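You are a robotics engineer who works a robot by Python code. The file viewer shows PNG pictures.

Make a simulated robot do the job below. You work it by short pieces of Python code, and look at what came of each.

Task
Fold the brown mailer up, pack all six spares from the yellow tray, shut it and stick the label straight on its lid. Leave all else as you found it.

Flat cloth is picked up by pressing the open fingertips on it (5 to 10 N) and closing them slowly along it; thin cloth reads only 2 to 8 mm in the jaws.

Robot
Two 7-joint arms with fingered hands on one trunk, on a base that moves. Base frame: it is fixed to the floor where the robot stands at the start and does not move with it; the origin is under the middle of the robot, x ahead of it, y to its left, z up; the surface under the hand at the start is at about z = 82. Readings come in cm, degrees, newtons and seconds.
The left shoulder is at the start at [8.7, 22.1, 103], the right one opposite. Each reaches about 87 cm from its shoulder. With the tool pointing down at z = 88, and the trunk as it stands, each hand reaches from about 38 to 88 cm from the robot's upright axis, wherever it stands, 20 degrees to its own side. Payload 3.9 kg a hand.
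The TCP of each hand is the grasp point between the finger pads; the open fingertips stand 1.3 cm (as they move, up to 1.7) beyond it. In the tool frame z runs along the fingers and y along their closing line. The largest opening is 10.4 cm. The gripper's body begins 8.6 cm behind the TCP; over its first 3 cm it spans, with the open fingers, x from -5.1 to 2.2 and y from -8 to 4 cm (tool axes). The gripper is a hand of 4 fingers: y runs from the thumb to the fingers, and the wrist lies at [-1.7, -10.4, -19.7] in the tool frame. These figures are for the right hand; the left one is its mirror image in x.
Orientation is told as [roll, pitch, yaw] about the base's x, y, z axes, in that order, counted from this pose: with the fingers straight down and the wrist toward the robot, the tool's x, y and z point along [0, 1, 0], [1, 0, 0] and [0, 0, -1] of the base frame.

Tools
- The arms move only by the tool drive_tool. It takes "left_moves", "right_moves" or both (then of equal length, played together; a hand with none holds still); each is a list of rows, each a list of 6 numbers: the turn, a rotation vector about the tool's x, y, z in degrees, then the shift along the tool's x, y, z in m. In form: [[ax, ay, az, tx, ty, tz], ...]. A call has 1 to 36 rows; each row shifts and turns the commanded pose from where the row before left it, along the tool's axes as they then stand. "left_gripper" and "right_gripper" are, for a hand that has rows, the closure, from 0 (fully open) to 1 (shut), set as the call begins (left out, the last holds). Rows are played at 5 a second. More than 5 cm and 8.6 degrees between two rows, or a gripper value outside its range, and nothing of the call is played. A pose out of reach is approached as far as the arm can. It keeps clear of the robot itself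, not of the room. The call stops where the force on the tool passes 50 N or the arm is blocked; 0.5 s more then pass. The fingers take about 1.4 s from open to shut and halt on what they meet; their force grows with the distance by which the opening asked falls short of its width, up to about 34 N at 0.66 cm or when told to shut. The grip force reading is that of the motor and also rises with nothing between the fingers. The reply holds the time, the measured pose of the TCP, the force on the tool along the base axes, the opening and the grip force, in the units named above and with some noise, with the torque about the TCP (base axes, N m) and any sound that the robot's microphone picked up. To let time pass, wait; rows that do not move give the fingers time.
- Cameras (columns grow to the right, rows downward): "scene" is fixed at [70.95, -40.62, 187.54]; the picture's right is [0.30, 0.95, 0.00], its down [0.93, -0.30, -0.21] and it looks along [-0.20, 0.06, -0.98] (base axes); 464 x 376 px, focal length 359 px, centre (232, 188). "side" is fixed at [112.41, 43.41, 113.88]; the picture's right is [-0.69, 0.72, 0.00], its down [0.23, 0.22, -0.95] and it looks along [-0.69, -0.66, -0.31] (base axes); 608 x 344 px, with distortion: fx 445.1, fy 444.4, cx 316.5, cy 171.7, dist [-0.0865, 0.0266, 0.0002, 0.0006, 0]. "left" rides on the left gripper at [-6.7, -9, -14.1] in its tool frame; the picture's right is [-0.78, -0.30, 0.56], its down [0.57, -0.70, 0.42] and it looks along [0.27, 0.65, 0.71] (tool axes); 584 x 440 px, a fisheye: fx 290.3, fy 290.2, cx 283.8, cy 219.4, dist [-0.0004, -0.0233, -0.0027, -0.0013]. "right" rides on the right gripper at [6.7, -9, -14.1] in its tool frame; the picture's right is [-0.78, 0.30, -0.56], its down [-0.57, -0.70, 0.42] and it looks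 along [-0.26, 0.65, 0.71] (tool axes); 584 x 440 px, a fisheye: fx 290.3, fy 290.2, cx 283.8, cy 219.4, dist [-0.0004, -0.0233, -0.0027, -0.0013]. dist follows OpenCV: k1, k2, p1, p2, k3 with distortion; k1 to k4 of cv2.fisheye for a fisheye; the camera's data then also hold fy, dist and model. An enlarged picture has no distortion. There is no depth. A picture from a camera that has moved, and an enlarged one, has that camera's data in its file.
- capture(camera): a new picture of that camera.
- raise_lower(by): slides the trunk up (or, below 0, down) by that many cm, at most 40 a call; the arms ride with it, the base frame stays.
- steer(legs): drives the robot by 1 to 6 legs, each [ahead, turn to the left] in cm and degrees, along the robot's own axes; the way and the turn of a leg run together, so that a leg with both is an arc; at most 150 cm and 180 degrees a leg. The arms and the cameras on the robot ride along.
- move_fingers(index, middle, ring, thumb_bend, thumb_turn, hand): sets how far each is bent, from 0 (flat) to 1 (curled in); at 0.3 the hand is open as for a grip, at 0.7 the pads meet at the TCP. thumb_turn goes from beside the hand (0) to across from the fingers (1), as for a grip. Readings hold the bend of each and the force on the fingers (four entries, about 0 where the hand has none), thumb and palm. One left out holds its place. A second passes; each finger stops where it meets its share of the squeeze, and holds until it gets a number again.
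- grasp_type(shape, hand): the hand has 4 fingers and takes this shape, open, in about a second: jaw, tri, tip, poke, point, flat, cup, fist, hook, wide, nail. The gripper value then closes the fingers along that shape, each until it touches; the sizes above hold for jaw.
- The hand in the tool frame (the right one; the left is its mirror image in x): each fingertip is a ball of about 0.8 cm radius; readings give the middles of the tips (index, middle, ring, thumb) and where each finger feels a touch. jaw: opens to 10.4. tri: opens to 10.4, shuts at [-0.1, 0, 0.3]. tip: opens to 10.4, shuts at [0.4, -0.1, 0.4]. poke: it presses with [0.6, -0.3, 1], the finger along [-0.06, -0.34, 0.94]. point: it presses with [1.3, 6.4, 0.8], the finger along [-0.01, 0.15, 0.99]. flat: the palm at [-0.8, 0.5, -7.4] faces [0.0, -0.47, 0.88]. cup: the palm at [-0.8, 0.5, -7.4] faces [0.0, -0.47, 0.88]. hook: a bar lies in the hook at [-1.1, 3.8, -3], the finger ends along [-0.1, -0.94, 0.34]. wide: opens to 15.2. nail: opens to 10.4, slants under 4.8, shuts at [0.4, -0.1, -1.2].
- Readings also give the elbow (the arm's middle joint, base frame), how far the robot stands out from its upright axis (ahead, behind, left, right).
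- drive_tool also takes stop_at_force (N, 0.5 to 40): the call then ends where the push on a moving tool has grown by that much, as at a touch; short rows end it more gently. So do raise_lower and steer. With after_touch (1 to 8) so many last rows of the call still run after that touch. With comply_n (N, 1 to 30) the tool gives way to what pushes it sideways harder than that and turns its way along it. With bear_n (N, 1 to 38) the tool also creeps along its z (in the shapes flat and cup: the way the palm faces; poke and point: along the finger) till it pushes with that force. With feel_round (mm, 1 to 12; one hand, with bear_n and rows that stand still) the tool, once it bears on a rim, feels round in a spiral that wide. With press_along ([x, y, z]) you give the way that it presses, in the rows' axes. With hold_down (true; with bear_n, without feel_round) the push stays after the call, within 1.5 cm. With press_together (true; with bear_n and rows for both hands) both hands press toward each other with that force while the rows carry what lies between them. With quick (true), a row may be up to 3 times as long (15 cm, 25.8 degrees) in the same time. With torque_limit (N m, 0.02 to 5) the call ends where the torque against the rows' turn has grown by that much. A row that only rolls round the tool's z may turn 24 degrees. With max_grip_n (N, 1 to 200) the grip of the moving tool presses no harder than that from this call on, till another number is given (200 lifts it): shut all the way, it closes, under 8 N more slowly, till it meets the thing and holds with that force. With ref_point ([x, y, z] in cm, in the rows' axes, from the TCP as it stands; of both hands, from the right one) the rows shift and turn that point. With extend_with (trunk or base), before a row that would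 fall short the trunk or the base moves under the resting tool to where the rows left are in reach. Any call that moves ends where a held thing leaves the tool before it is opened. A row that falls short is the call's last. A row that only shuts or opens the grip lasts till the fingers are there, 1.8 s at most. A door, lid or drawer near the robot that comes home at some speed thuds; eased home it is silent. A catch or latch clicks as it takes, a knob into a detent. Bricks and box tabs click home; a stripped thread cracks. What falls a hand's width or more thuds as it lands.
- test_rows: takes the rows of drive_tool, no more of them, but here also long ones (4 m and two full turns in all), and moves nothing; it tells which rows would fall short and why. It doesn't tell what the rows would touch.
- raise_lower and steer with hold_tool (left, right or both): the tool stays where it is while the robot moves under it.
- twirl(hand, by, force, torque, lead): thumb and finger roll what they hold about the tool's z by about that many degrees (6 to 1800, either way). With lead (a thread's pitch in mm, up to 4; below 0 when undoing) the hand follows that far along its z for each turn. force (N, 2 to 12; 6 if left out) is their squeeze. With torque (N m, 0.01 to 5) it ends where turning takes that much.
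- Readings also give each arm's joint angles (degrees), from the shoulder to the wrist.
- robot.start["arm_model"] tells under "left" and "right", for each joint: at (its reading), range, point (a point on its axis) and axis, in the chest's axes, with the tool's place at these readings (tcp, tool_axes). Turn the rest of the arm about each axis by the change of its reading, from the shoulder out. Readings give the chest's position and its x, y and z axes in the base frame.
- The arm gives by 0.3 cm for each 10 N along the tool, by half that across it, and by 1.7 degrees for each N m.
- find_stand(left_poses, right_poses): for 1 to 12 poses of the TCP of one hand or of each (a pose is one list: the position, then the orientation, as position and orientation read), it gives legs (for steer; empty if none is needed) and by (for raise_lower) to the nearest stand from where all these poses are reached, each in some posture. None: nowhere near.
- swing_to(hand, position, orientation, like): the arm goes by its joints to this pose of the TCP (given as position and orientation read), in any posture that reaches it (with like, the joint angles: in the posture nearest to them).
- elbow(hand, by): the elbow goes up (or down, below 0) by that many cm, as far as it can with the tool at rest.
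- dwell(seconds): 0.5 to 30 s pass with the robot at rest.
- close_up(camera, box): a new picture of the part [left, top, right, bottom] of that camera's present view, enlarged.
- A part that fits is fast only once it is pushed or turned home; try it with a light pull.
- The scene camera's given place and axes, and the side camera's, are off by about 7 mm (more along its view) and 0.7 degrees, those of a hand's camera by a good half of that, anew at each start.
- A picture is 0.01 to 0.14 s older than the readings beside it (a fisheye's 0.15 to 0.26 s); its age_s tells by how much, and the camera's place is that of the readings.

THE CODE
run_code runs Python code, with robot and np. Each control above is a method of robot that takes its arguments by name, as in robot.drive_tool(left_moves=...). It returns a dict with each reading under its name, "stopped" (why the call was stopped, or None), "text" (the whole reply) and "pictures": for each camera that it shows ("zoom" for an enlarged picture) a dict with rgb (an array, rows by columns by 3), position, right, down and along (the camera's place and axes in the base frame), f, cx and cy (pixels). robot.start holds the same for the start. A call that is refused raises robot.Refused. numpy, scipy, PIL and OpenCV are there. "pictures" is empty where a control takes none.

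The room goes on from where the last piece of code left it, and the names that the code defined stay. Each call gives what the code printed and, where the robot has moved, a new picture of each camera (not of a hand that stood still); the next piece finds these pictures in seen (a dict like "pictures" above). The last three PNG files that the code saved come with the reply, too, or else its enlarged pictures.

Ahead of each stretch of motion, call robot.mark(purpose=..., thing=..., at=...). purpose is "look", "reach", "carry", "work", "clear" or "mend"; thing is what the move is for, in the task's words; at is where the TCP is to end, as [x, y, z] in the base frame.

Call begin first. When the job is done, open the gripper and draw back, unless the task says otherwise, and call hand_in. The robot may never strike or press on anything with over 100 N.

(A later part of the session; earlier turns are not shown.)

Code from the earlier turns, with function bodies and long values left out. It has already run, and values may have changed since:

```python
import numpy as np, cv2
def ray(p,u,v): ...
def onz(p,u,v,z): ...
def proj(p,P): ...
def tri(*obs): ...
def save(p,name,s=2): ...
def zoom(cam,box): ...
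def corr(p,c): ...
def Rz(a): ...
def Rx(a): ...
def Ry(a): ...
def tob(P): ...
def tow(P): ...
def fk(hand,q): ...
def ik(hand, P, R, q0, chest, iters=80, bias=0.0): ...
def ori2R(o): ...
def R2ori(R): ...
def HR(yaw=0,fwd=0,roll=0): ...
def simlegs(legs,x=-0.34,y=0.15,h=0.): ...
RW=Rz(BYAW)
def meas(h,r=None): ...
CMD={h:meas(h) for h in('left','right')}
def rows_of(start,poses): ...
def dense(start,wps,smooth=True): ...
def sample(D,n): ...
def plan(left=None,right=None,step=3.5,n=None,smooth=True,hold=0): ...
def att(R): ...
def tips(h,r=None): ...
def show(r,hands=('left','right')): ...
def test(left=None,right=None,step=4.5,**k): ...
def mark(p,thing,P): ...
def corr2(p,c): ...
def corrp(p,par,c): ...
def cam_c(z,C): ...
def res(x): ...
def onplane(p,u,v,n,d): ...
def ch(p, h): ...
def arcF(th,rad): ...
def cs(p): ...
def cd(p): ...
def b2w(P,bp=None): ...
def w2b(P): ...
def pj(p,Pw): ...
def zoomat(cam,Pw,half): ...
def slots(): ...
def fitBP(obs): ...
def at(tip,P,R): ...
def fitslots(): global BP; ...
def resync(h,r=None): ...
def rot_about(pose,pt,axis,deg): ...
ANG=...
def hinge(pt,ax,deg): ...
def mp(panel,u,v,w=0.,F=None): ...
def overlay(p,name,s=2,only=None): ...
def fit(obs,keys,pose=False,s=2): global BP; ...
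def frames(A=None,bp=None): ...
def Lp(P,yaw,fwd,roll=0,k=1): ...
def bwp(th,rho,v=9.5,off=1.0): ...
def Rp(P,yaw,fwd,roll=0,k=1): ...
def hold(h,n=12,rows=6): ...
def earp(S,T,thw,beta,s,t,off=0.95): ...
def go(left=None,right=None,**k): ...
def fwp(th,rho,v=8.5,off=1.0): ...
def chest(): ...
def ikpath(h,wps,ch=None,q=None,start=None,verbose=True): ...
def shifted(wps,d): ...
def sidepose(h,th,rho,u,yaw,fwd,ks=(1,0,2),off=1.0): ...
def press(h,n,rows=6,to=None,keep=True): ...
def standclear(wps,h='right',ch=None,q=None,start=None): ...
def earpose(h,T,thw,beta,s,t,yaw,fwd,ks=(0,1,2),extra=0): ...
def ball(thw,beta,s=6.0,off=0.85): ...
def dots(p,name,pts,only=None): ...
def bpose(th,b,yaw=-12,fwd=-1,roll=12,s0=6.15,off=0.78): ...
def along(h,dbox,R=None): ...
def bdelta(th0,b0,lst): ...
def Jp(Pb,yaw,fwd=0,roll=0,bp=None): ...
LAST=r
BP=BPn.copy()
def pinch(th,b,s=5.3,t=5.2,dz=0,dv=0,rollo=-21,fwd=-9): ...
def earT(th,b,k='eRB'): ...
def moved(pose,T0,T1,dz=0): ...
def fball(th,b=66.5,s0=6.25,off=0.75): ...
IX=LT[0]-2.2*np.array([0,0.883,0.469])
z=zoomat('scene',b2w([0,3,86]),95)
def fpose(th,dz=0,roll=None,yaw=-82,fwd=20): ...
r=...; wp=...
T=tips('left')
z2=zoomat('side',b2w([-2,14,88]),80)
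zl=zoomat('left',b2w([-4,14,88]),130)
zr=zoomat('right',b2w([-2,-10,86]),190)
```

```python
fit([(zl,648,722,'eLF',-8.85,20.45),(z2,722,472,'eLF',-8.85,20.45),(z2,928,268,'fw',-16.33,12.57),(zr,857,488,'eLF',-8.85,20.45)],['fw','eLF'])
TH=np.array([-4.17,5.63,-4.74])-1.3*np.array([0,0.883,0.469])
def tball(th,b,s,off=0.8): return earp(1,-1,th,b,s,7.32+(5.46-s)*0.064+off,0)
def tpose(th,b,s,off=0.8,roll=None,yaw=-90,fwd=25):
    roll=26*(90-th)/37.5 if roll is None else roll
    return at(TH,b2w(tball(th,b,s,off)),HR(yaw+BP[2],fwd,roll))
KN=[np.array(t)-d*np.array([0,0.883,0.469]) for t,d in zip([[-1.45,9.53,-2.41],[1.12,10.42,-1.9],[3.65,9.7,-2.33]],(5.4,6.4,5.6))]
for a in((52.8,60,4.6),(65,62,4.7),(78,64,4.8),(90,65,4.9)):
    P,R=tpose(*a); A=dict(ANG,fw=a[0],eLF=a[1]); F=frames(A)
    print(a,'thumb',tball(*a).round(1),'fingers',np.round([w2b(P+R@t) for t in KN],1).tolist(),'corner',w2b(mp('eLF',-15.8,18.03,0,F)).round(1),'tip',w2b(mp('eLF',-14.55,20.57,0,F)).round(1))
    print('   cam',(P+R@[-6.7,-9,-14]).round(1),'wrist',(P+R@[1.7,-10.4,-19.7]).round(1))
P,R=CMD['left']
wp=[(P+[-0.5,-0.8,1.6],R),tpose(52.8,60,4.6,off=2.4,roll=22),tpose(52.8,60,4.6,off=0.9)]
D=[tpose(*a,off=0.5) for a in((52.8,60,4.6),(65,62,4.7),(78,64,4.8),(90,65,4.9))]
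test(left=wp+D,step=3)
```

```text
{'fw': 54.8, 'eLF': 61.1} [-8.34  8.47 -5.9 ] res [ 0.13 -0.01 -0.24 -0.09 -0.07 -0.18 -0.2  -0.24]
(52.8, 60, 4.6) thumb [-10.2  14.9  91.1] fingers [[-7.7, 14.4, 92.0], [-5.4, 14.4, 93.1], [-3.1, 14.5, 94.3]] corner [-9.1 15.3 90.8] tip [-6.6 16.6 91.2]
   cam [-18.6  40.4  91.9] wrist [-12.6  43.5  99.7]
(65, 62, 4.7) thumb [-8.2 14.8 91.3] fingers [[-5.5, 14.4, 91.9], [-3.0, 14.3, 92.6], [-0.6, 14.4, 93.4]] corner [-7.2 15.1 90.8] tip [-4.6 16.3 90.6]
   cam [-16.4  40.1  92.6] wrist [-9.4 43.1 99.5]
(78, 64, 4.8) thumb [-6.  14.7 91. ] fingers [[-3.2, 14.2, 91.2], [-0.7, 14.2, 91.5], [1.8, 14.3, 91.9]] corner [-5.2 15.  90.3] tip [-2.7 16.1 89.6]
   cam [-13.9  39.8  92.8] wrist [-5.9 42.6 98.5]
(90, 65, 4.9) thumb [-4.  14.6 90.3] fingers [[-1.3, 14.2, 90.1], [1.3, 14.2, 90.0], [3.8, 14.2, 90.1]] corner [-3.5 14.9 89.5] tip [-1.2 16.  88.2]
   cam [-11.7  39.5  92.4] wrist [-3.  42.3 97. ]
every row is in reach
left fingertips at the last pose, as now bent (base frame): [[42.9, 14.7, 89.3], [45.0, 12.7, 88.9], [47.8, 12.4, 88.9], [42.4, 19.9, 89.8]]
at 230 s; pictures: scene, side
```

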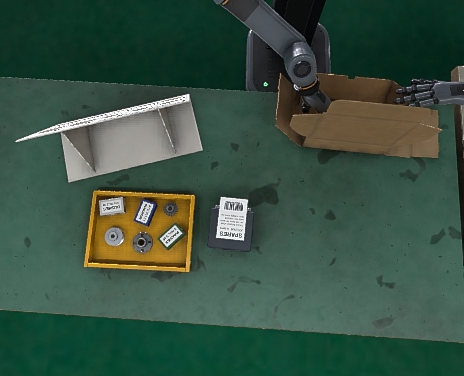

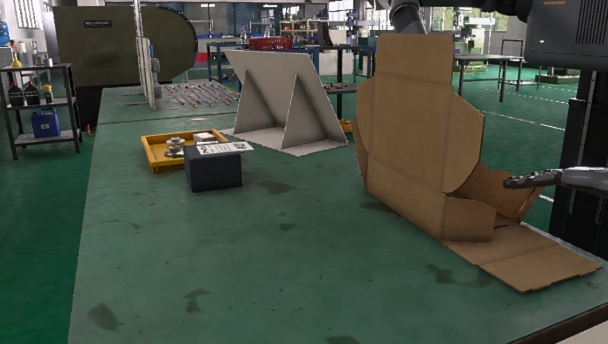

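```python
P,R=CMD['left']
wp=[(P+[-0.3,-0.8,1.4],R),tpose(54,61,4.5,off=2.0,roll=25),tpose(54.5,61,4.5,off=0.6,roll=28)]
mark('mend','left front ear of the mailer',wp[-1][0])
r=go(left=wp,step=1.5)
print(r['left_fingertips'],np.round([w2b(t) for t in tips('left')],2))
ANG.update(fw=55)
T=tips('left'); z=zoomat('scene',b2w([-8,14,90]),35); zl=zoomat('left',b2w([-8,14,89]),90); zr=zoomat('right',b2w([-8,14,90]),45)
dots(z,'a.png',T,['eLF','fw']); dots(zl,'b.png',T,['eLF','eLB','fw']); dots(zr,'c.png',T,['eLF','eLB','fw'])
```

```text
t 233.0 stopped None {}
left [-9.68 25.26 86.95] [-96.2  24.7  28. ] cmd-meas [-0.   -0.01 -0.01] F [ 0.  -0.1  2.8] open 9.59 ff [0.0, 0.1, 0.0, 0.1, 2.4, 0.0] elb [-47.  44. 105.] q [  19.   50.  -14.   83.  115.  -76. -111.]
  > left_touch: [-, -, -, [-2.89, 2.95, -5.61]]
  > right_touch: [[0.76, -0.14, 0.34], [-1.17, -0.01, 0.4], [-2.99, -0.01, 0.19], [0.0, -0.39, 0.1]]
  > left joints allow a turn about the tool's z of: [100.0, -70.0]
[[-1.62, 9.58, -2.42], [1.11, 10.3, -1.56], [3.85, 9.45, -1.92], [-4.1, 5.64, -4.73]] [[-7.45  8.9  91.67]
 [-4.81  7.87 92.53]
 [-2.38  8.78 93.79]
 [-9.82 13.46 90.91]]
at 233 s; pictures: scene, left, side, a.png, b.png, c.png
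```

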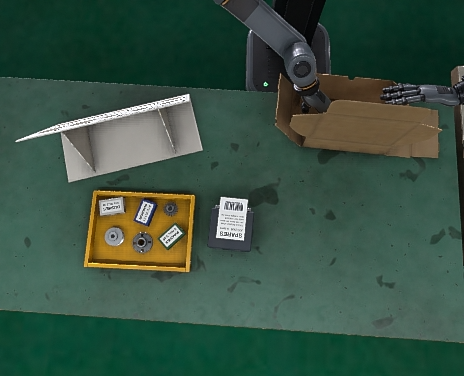

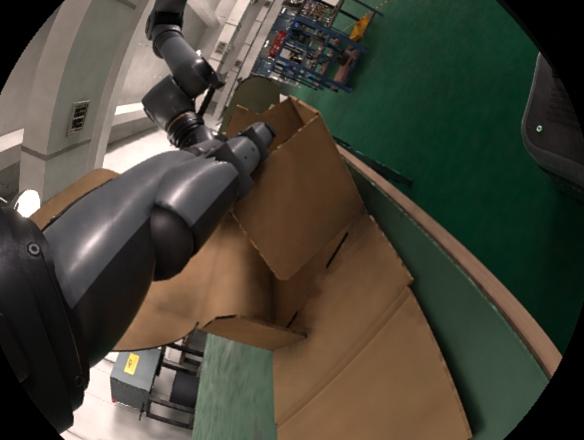

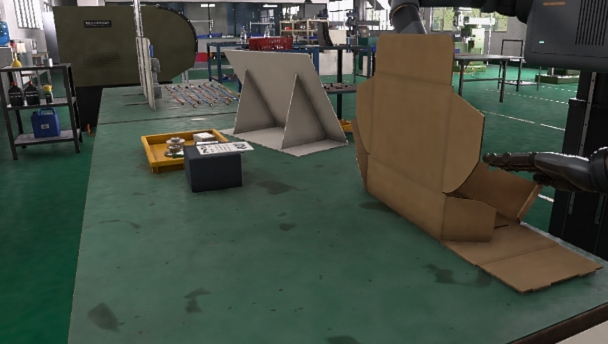

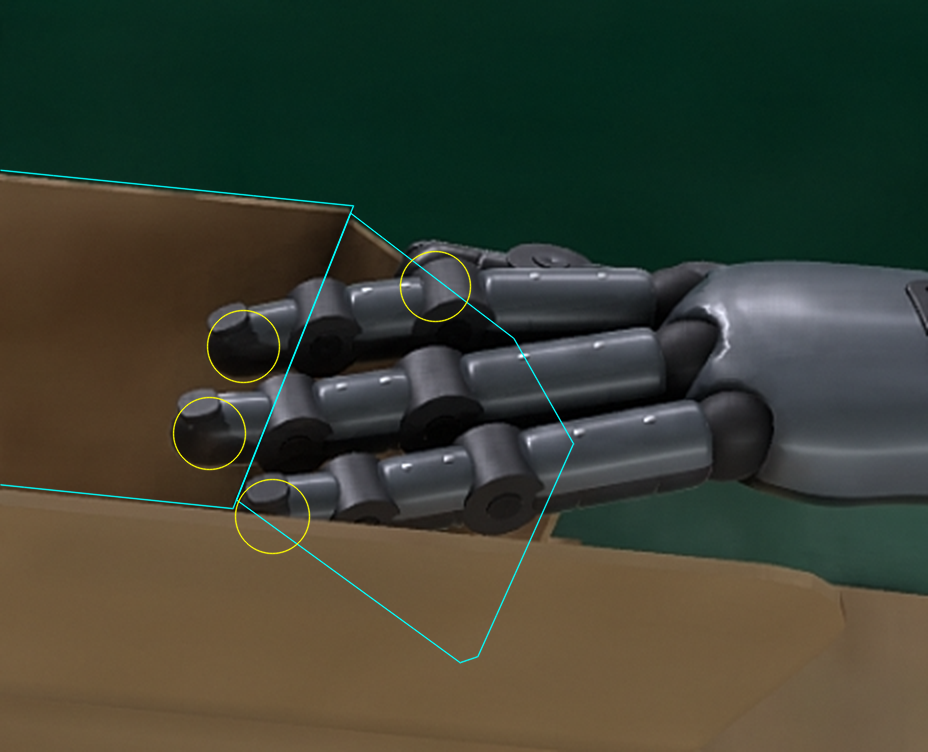

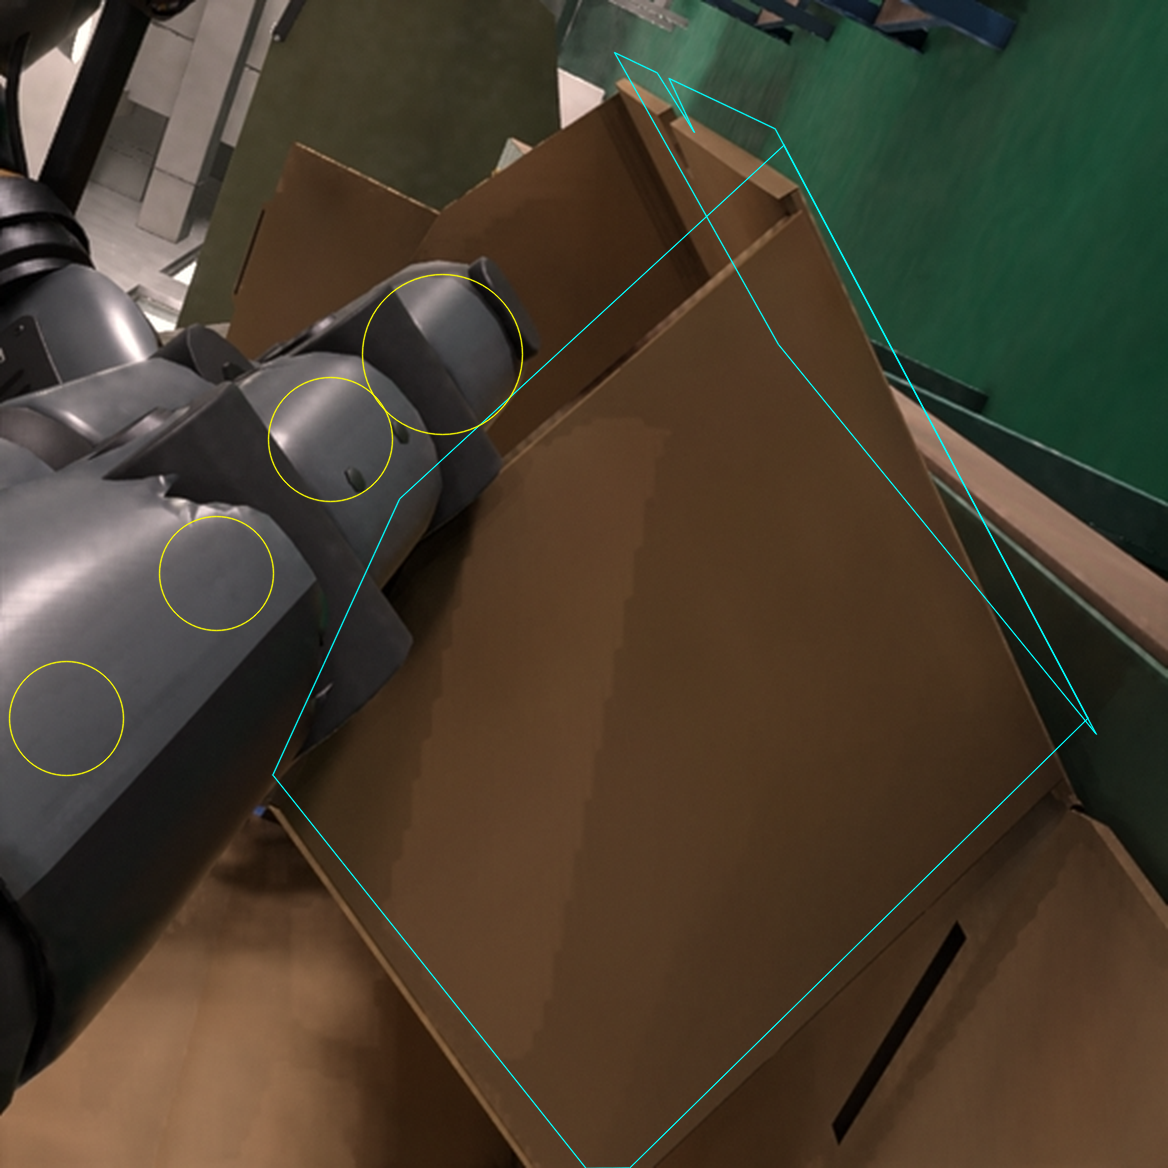

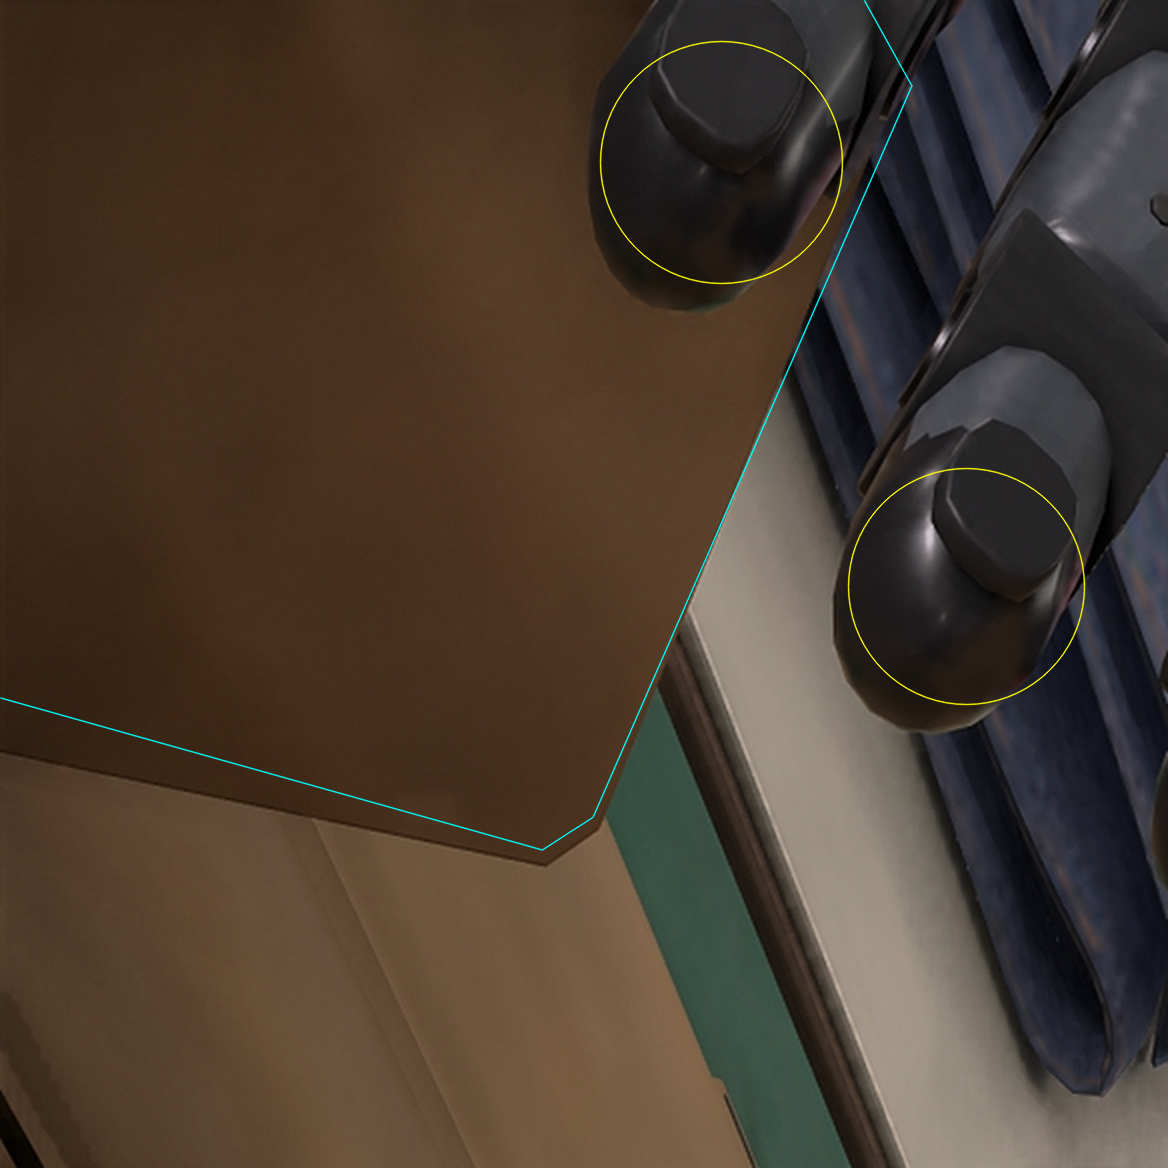

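```python
zl2=zoomat('left',b2w([-2,16,85]),170); zr2=zoomat('right',b2w([-2,0,85]),170); z=zoomat('scene',b2w([0,3,86]),95); z2=zoomat('side',b2w([-2,14,86]),80)
P,R=meas('left'); C=P+R@np.array(LAST['left_touch'][3]); print('contact',w2b(C).round(2), LAST['right_ft_force'], LAST['right_torque'], w2b(meas('right')[0]).round(2))
overlay(zl2,'a.png',only=['eLF','eLB','fw','base','oL','iL']); overlay(z,'b.png'); dots(z2,'c.png',[C],['eLF','eLB','fw','base','oL'])
```

```text
contact [-8.58 16.26 91.19] [-0.1, 1.0, 7.1] [-0.04, -0.06, 0.04] [  2.92 -12.02  87.35]
at 233 s; pictures: a.png, b.png, c.png
```

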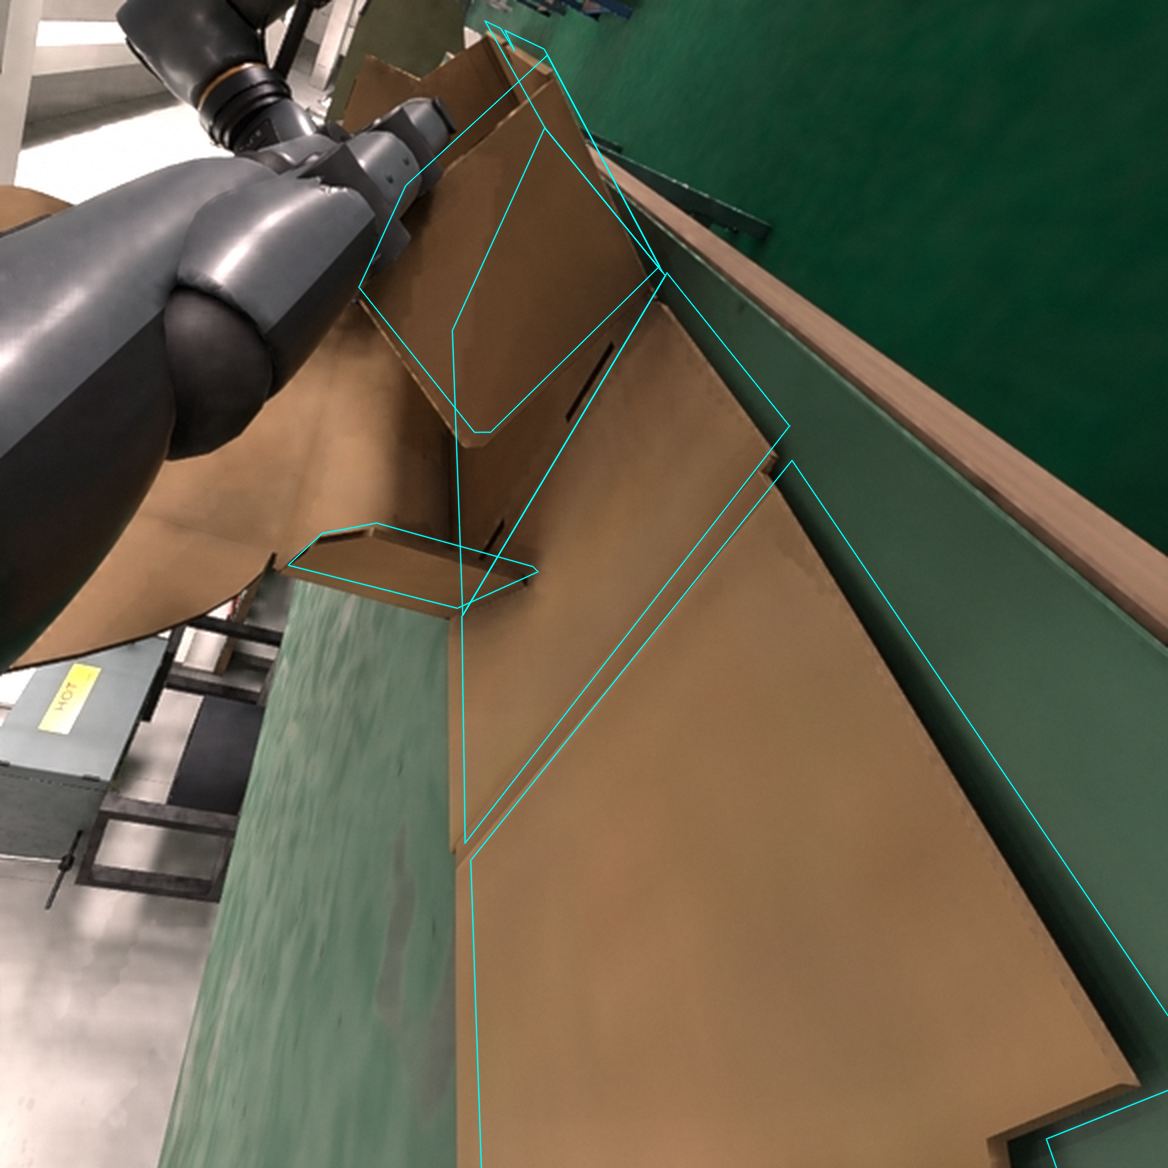

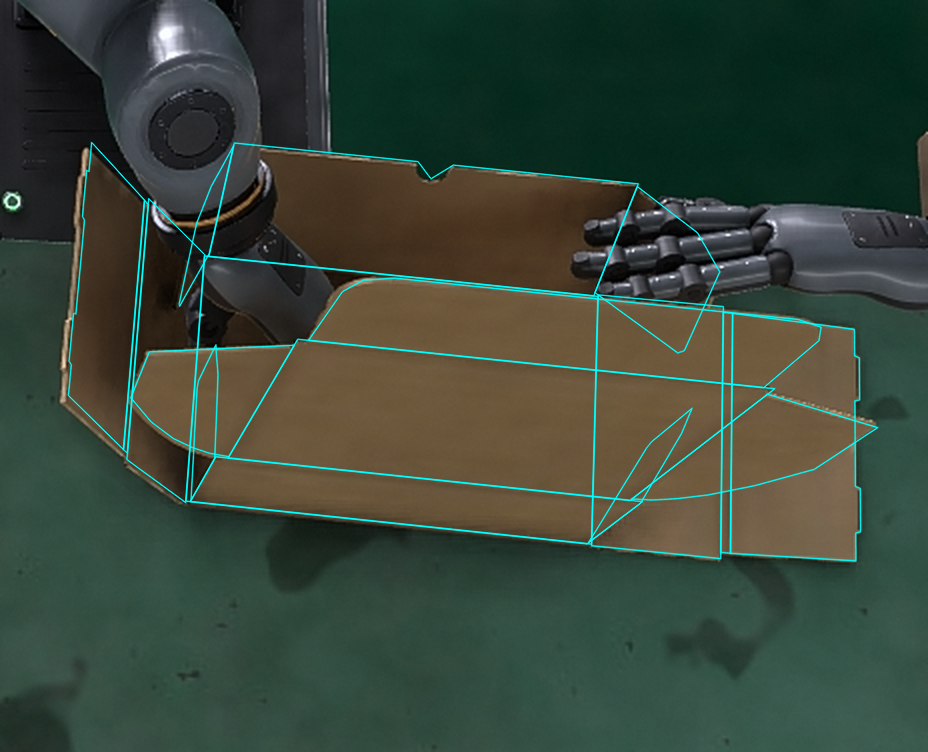

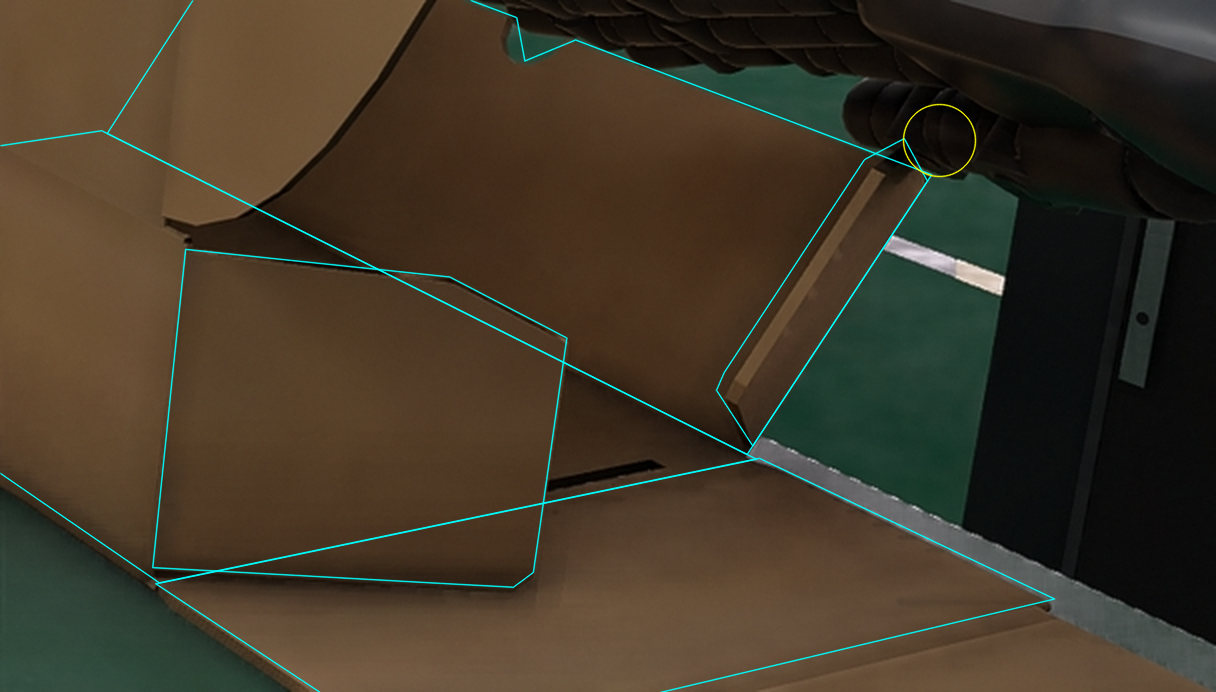

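```python
TC=np.array([-3.45,3.3,-6.0])   # thumb axis at the contact
def corner(th,b): return earp(1,-1,th,b,5.46,7.32,0)
P,R=CMD['left']; c0=w2b(P+R@TC)-corner(55,56); print(c0)
def cpose(th,b,roll,d=(0,0,0)): return at(TC,b2w(corner(th,b)+c0+d),HR(-90+BP[2],25,roll))
wp=[cpose(61,58,23,(-0.05,0,0)),cpose(69,61,17,(-0.15,0,0)),cpose(78,65,10,(-0.3,0,0))]
mark('work','front wall of the mailer',cpose(90,68,0)[0])
r=go(left=wp,n=16,hold=2,bear_n=5,hold_down=True,press_along=along('left',[0,0,-1]),check=False)
ANG.update(fw=77,eLF=64,eRF=80)
P,R=meas('left'); print('contacts',[None if t is None else w2b(P+R@np.array(t)).round(2) for t in r.get('left_touch',[])])
z=zoomat('scene',b2w([0,3,86]),95); z2=zoomat('side',b2w([-2,14,86]),80); zr=zoomat('right',b2w([-2,-8,85]),170)
overlay(z,'a.png'); overlay(z2,'b.png',only=['eLF','eLB','fw','base','oL']); overlay(zr,'c.png',only=['eRB','bw','base','eRF','oR','iR','fw'])
```

```text
[-0.35  0.47  0.61]
t 237.1 stopped None {}
left [-7.87 24.37 84.9 ] [-96.2  24.9   9.2] cmd-meas [0. 0. 0.] F [0.3 0.5 5.3] open 9.59 ff [0.1, 0.0, 0.0, 0.0, 4.1, 0.1] elb [-41.  41. 106.] q [ 33.  44. -21.  64. 112. -85. -99.]
  > left_mean force: [0.37, 0.51, 4.16]
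  > left_touch: [-, -, -, [-3.37, 3.64, -4.97]]
  > right_mean force: [-1.21, 0.3, 7.15]
  > right_touch: [[0.74, -0.12, 0.27], [-1.18, 0.07, 0.44], [-2.97, -0.08, 0.09], [0.02, -0.42, 0.16]]
  > left joints allow a turn about the tool's z of: [90.0, -70.0]
contacts [None, None, None, array([-5.47, 14.68, 90.33])]
at 237 s; pictures: scene, left, side, a.png, b.png, c.png
```

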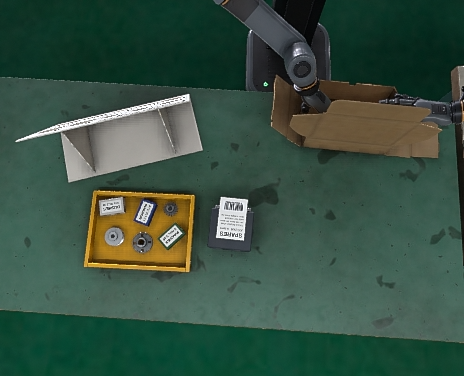

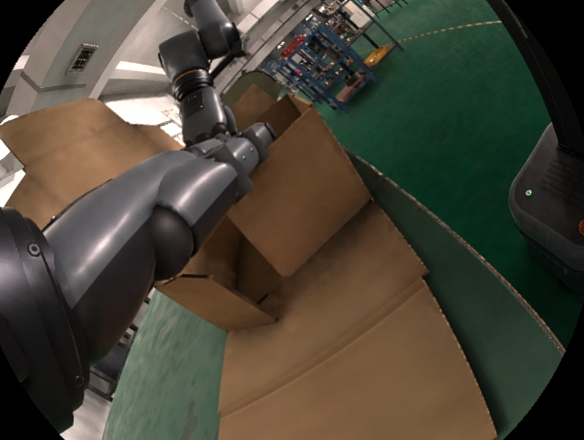

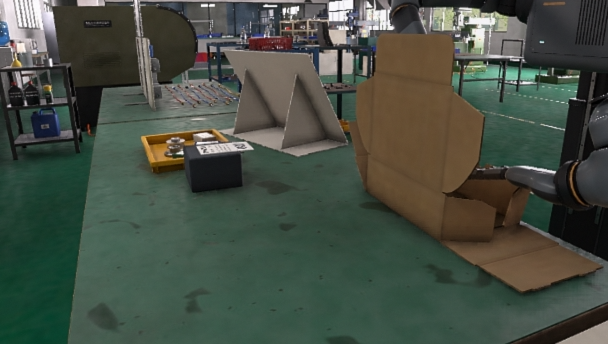

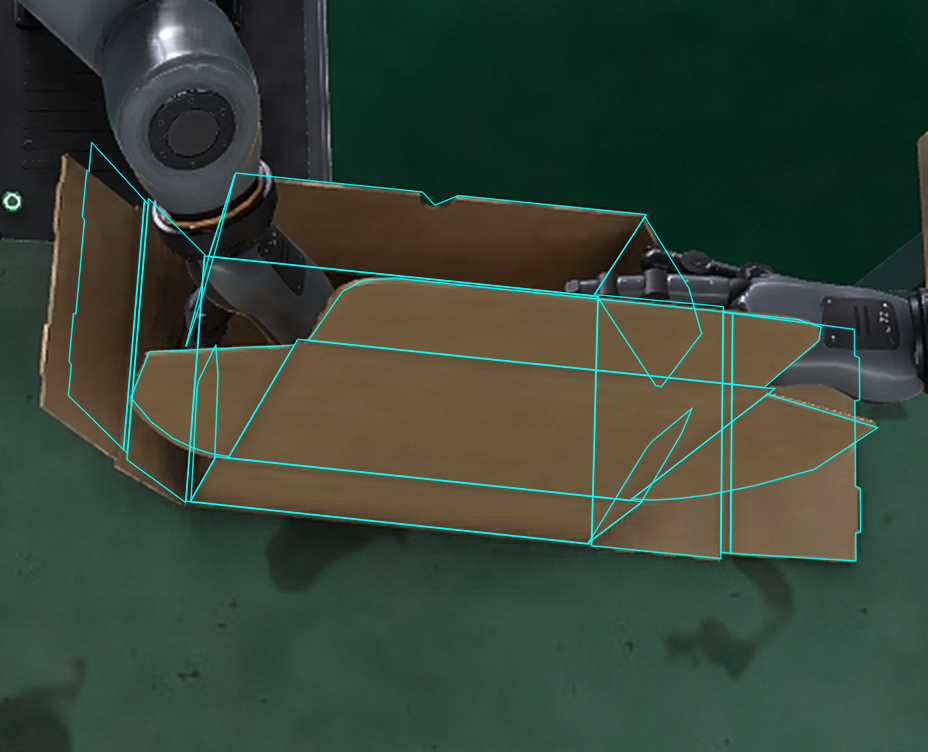

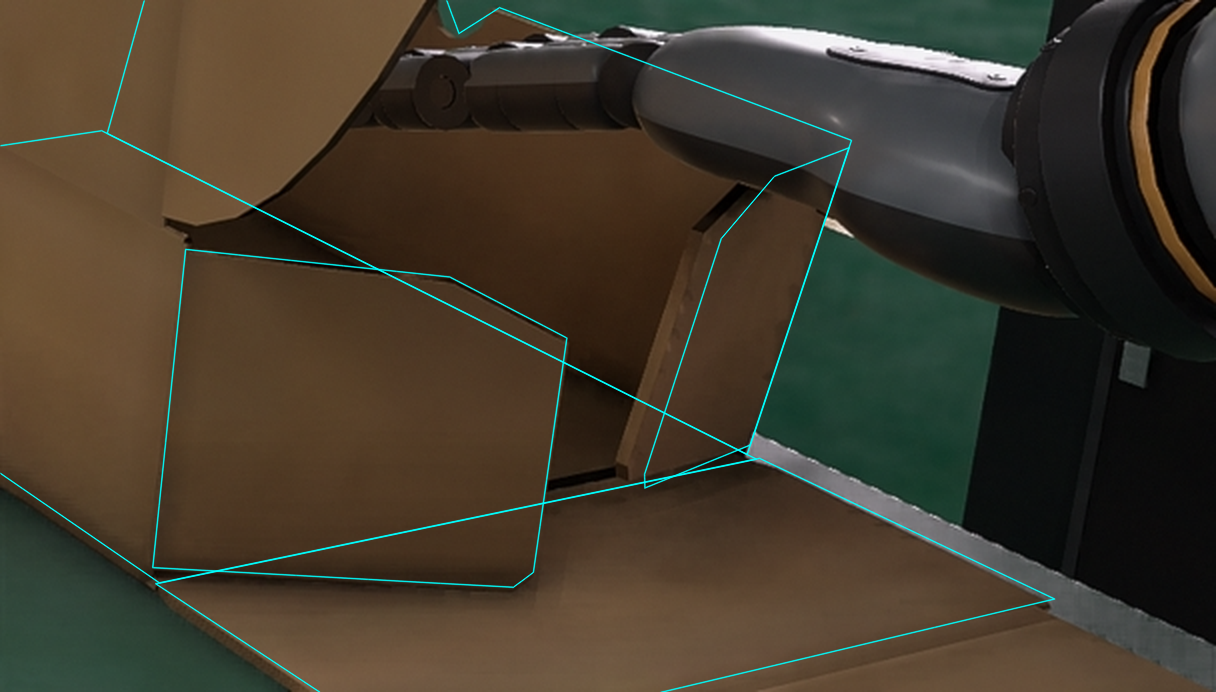

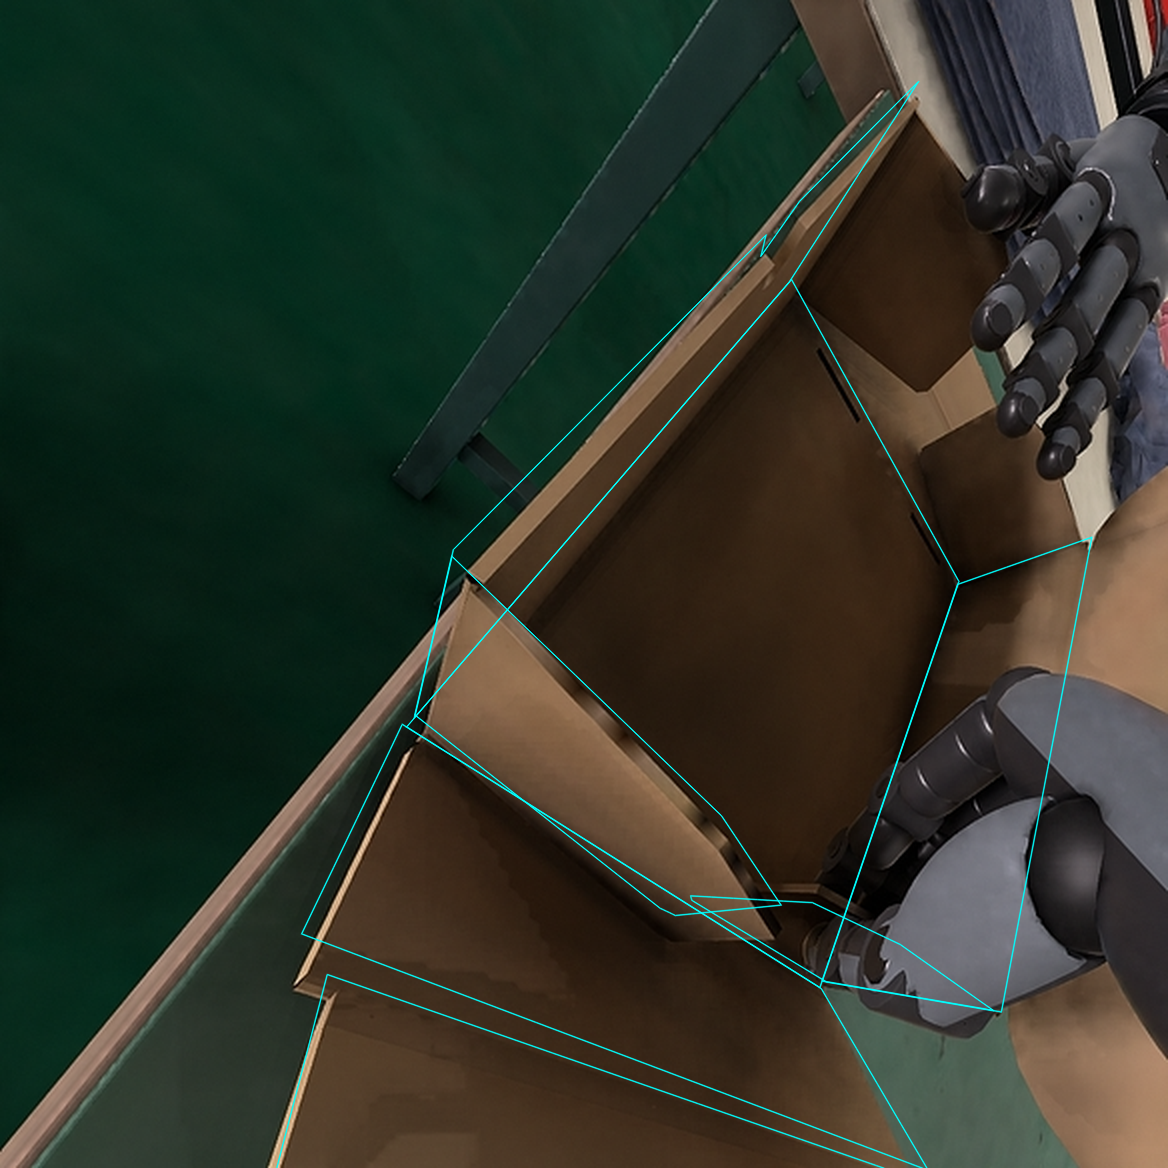

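```python
P,R=CMD['left']; d=P-cpose(78,65,10,(-0.3,0,0))[0]; print(d)
wp=[(lambda p:(p[0]+d,p[1]))(cpose(*a)) for a in((83,67,6,(-0.35,0,0)),(88,68,2,(-0.4,0,0)))]
r=go(left=wp,n=12,hold=2,bear_n=6,hold_down=True,press_along=along('left',[0,0,-1]),check=False)
ANG.update(fw=87,eLF=72,eRF=86,oR=45)
P,R=meas('left'); print('contacts',[None if t is None else w2b(P+R@np.array(t)).round(2) for t in r.get('left_touch',[])], np.round([w2b(t) for t in tips('left')],1))
z=zoomat('scene',b2w([0,3,86]),95); z2=zoomat('side',b2w([-2,14,86]),80); zr=zoomat('right',b2w([-2,-8,85]),170)
overlay(z,'a.png'); overlay(z2,'b.png',only=['eLF','eLB','fw','base','oL']); overlay(zr,'c.png',only=['eRB','bw','base','eRF','oR','iR','fw'])
```

```text
[0.06 0.05 0.08]
t 240.2 stopped None {}
left [-7.55 23.87 84.06] [-95.7  25.1   2.1] cmd-meas [0. 0. 0.] F [1.1 0.3 5.5] open 9.59 ff [0.1, 0.0, 0.0, 0.0, 6.3, 0.1] elb [-38.  38. 107.] q [ 40.  40. -24.  53. 111. -89. -97.]
  > left_mean force: [0.75, 0.62, 4.82]
  > left_touch: [-, -, -, [-2.92, 3.15, -5.7]]
  > right_mean force: [-1.16, 0.26, 7.55]
  > right_touch: [[0.68, -0.07, 0.32], [-1.12, -0.01, 0.37], [-3.02, -0.06, 0.17], [-0.09, -0.47, 0.1]]
  > left joints allow a turn about the tool's z of: [20.0, -70.0]
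contacts [None, None, None, array([-3.95, 14.96, 90.45])] [[-2.6  7.7 90.3]
 [ 0.1  6.7 89.9]
 [ 2.9  7.7 89.9]
 [-5.2 12.3 90.6]]
at 240 s; pictures: scene, left, side, a.png, b.png, c.png
```

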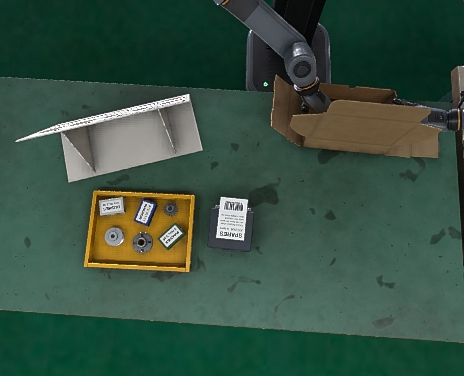

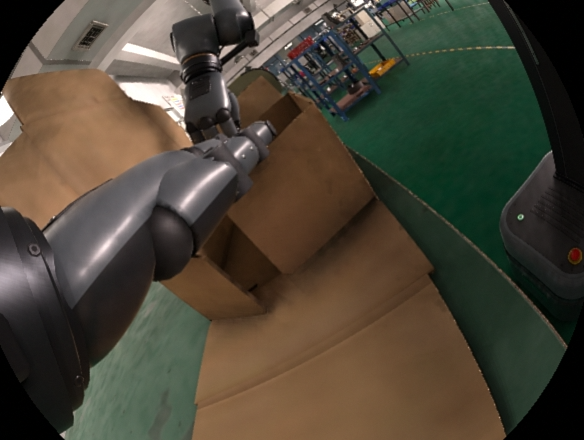

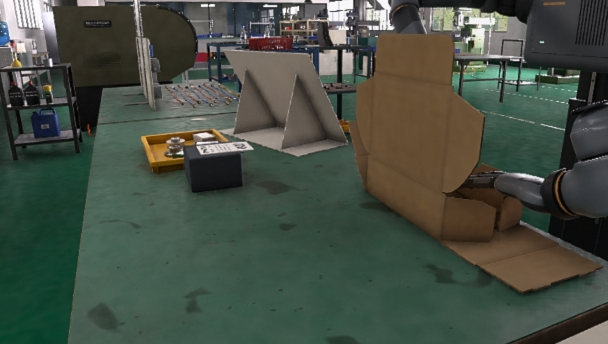

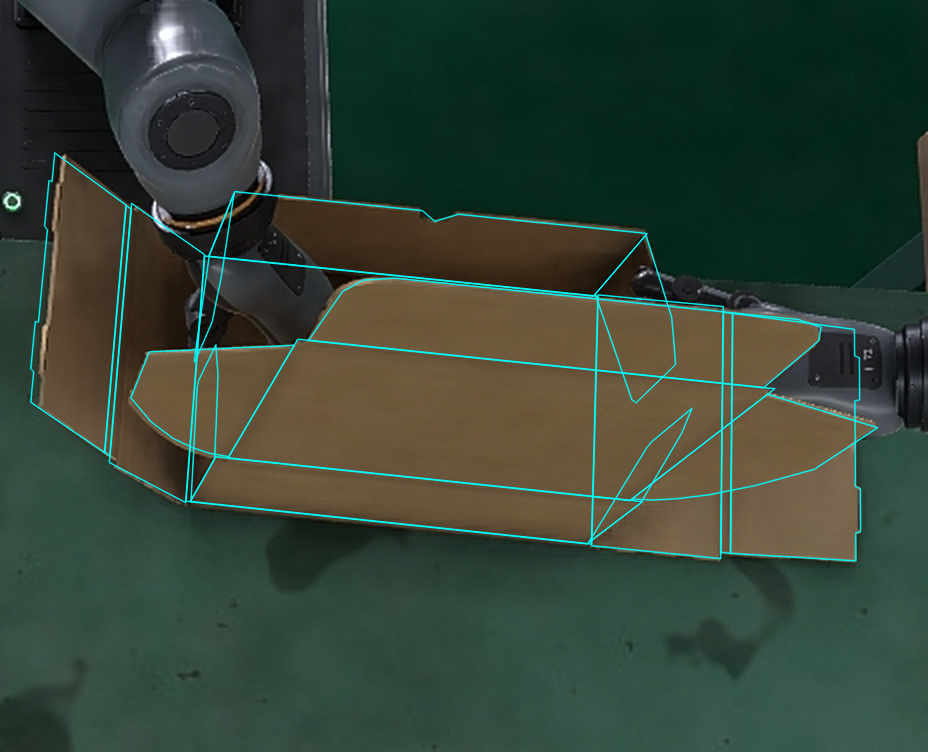

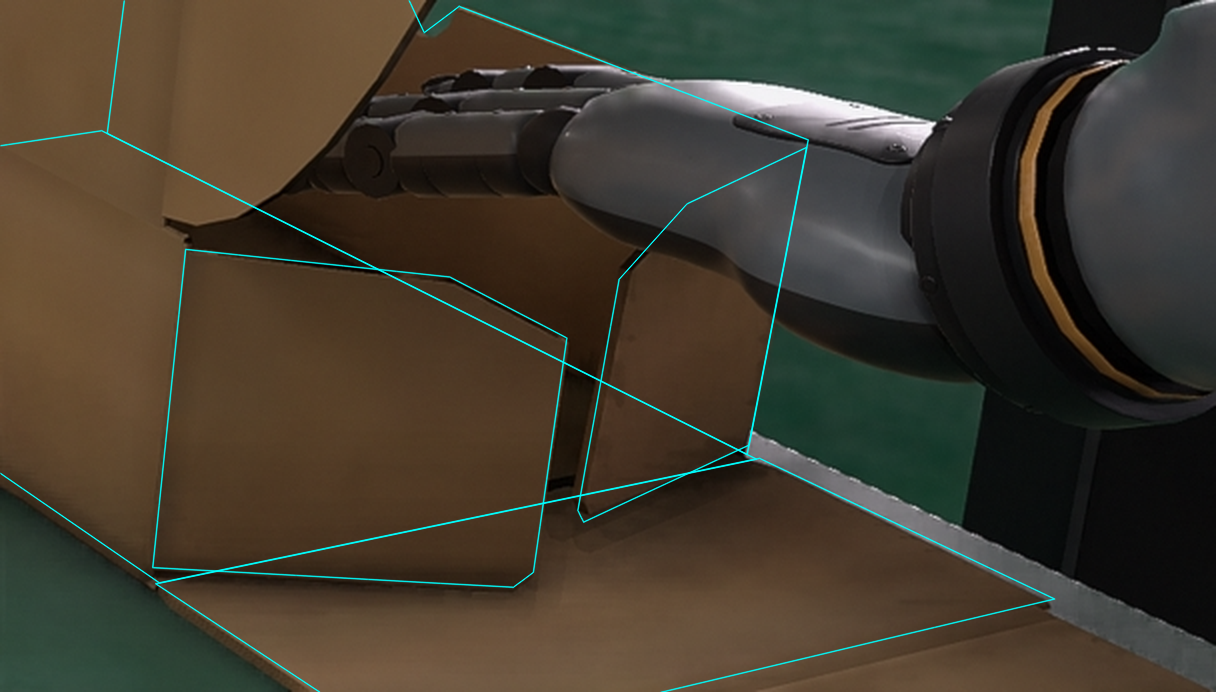

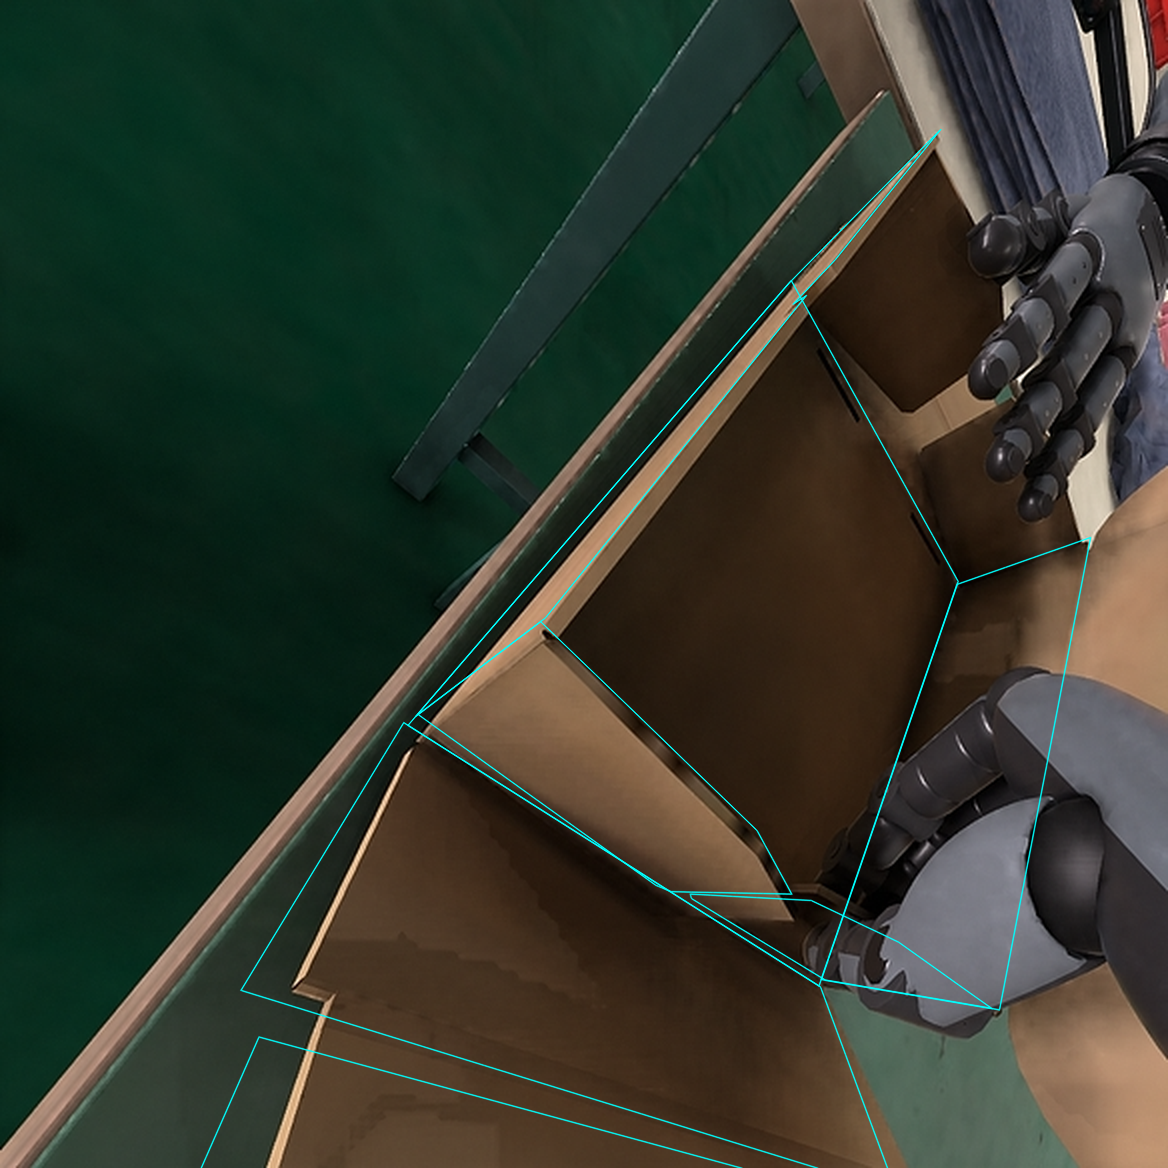

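```python
P,R=meas('left')
def raytool(p,px,py,x,s=2):
    d=np.array(p['right'])*(px/s-p['cx'])/p['f']+np.array(p['down'])*(py/s-p['cy'])/p['f']+np.array(p['along']); o=tob(p['position']); d=RW.T@d
    o=R.T@(o-P); d=R.T@d; return o+d*(x-o[0])/d[0]
print('PIP',raytool(z2,370,160,4.6).round(2),'MCP',raytool(z2,548,146,3.9).round(2),'under prox',raytool(z2,470,194,3.6).round(2),'under mid',raytool(z2,320,190,3.7).round(2))
print(LAST['left_fingertips'])
T=tips('left'); dots(z2,'a.png',T,['eLB']); dots(zr,'b.png',T,['eLB','eLF'])
```

```text
PIP [ 4.6   5.66 -4.95] MCP [ 3.9   2.53 -8.2 ] under prox [ 3.6   3.77 -5.6 ] under mid [ 3.7   7.17 -2.49]
[[-1.62, 9.58, -2.42], [1.11, 10.3, -1.56], [3.85, 9.45, -1.92], [-4.2, 5.63, -4.72]]
at 240 s; pictures: a.png, b.png
```

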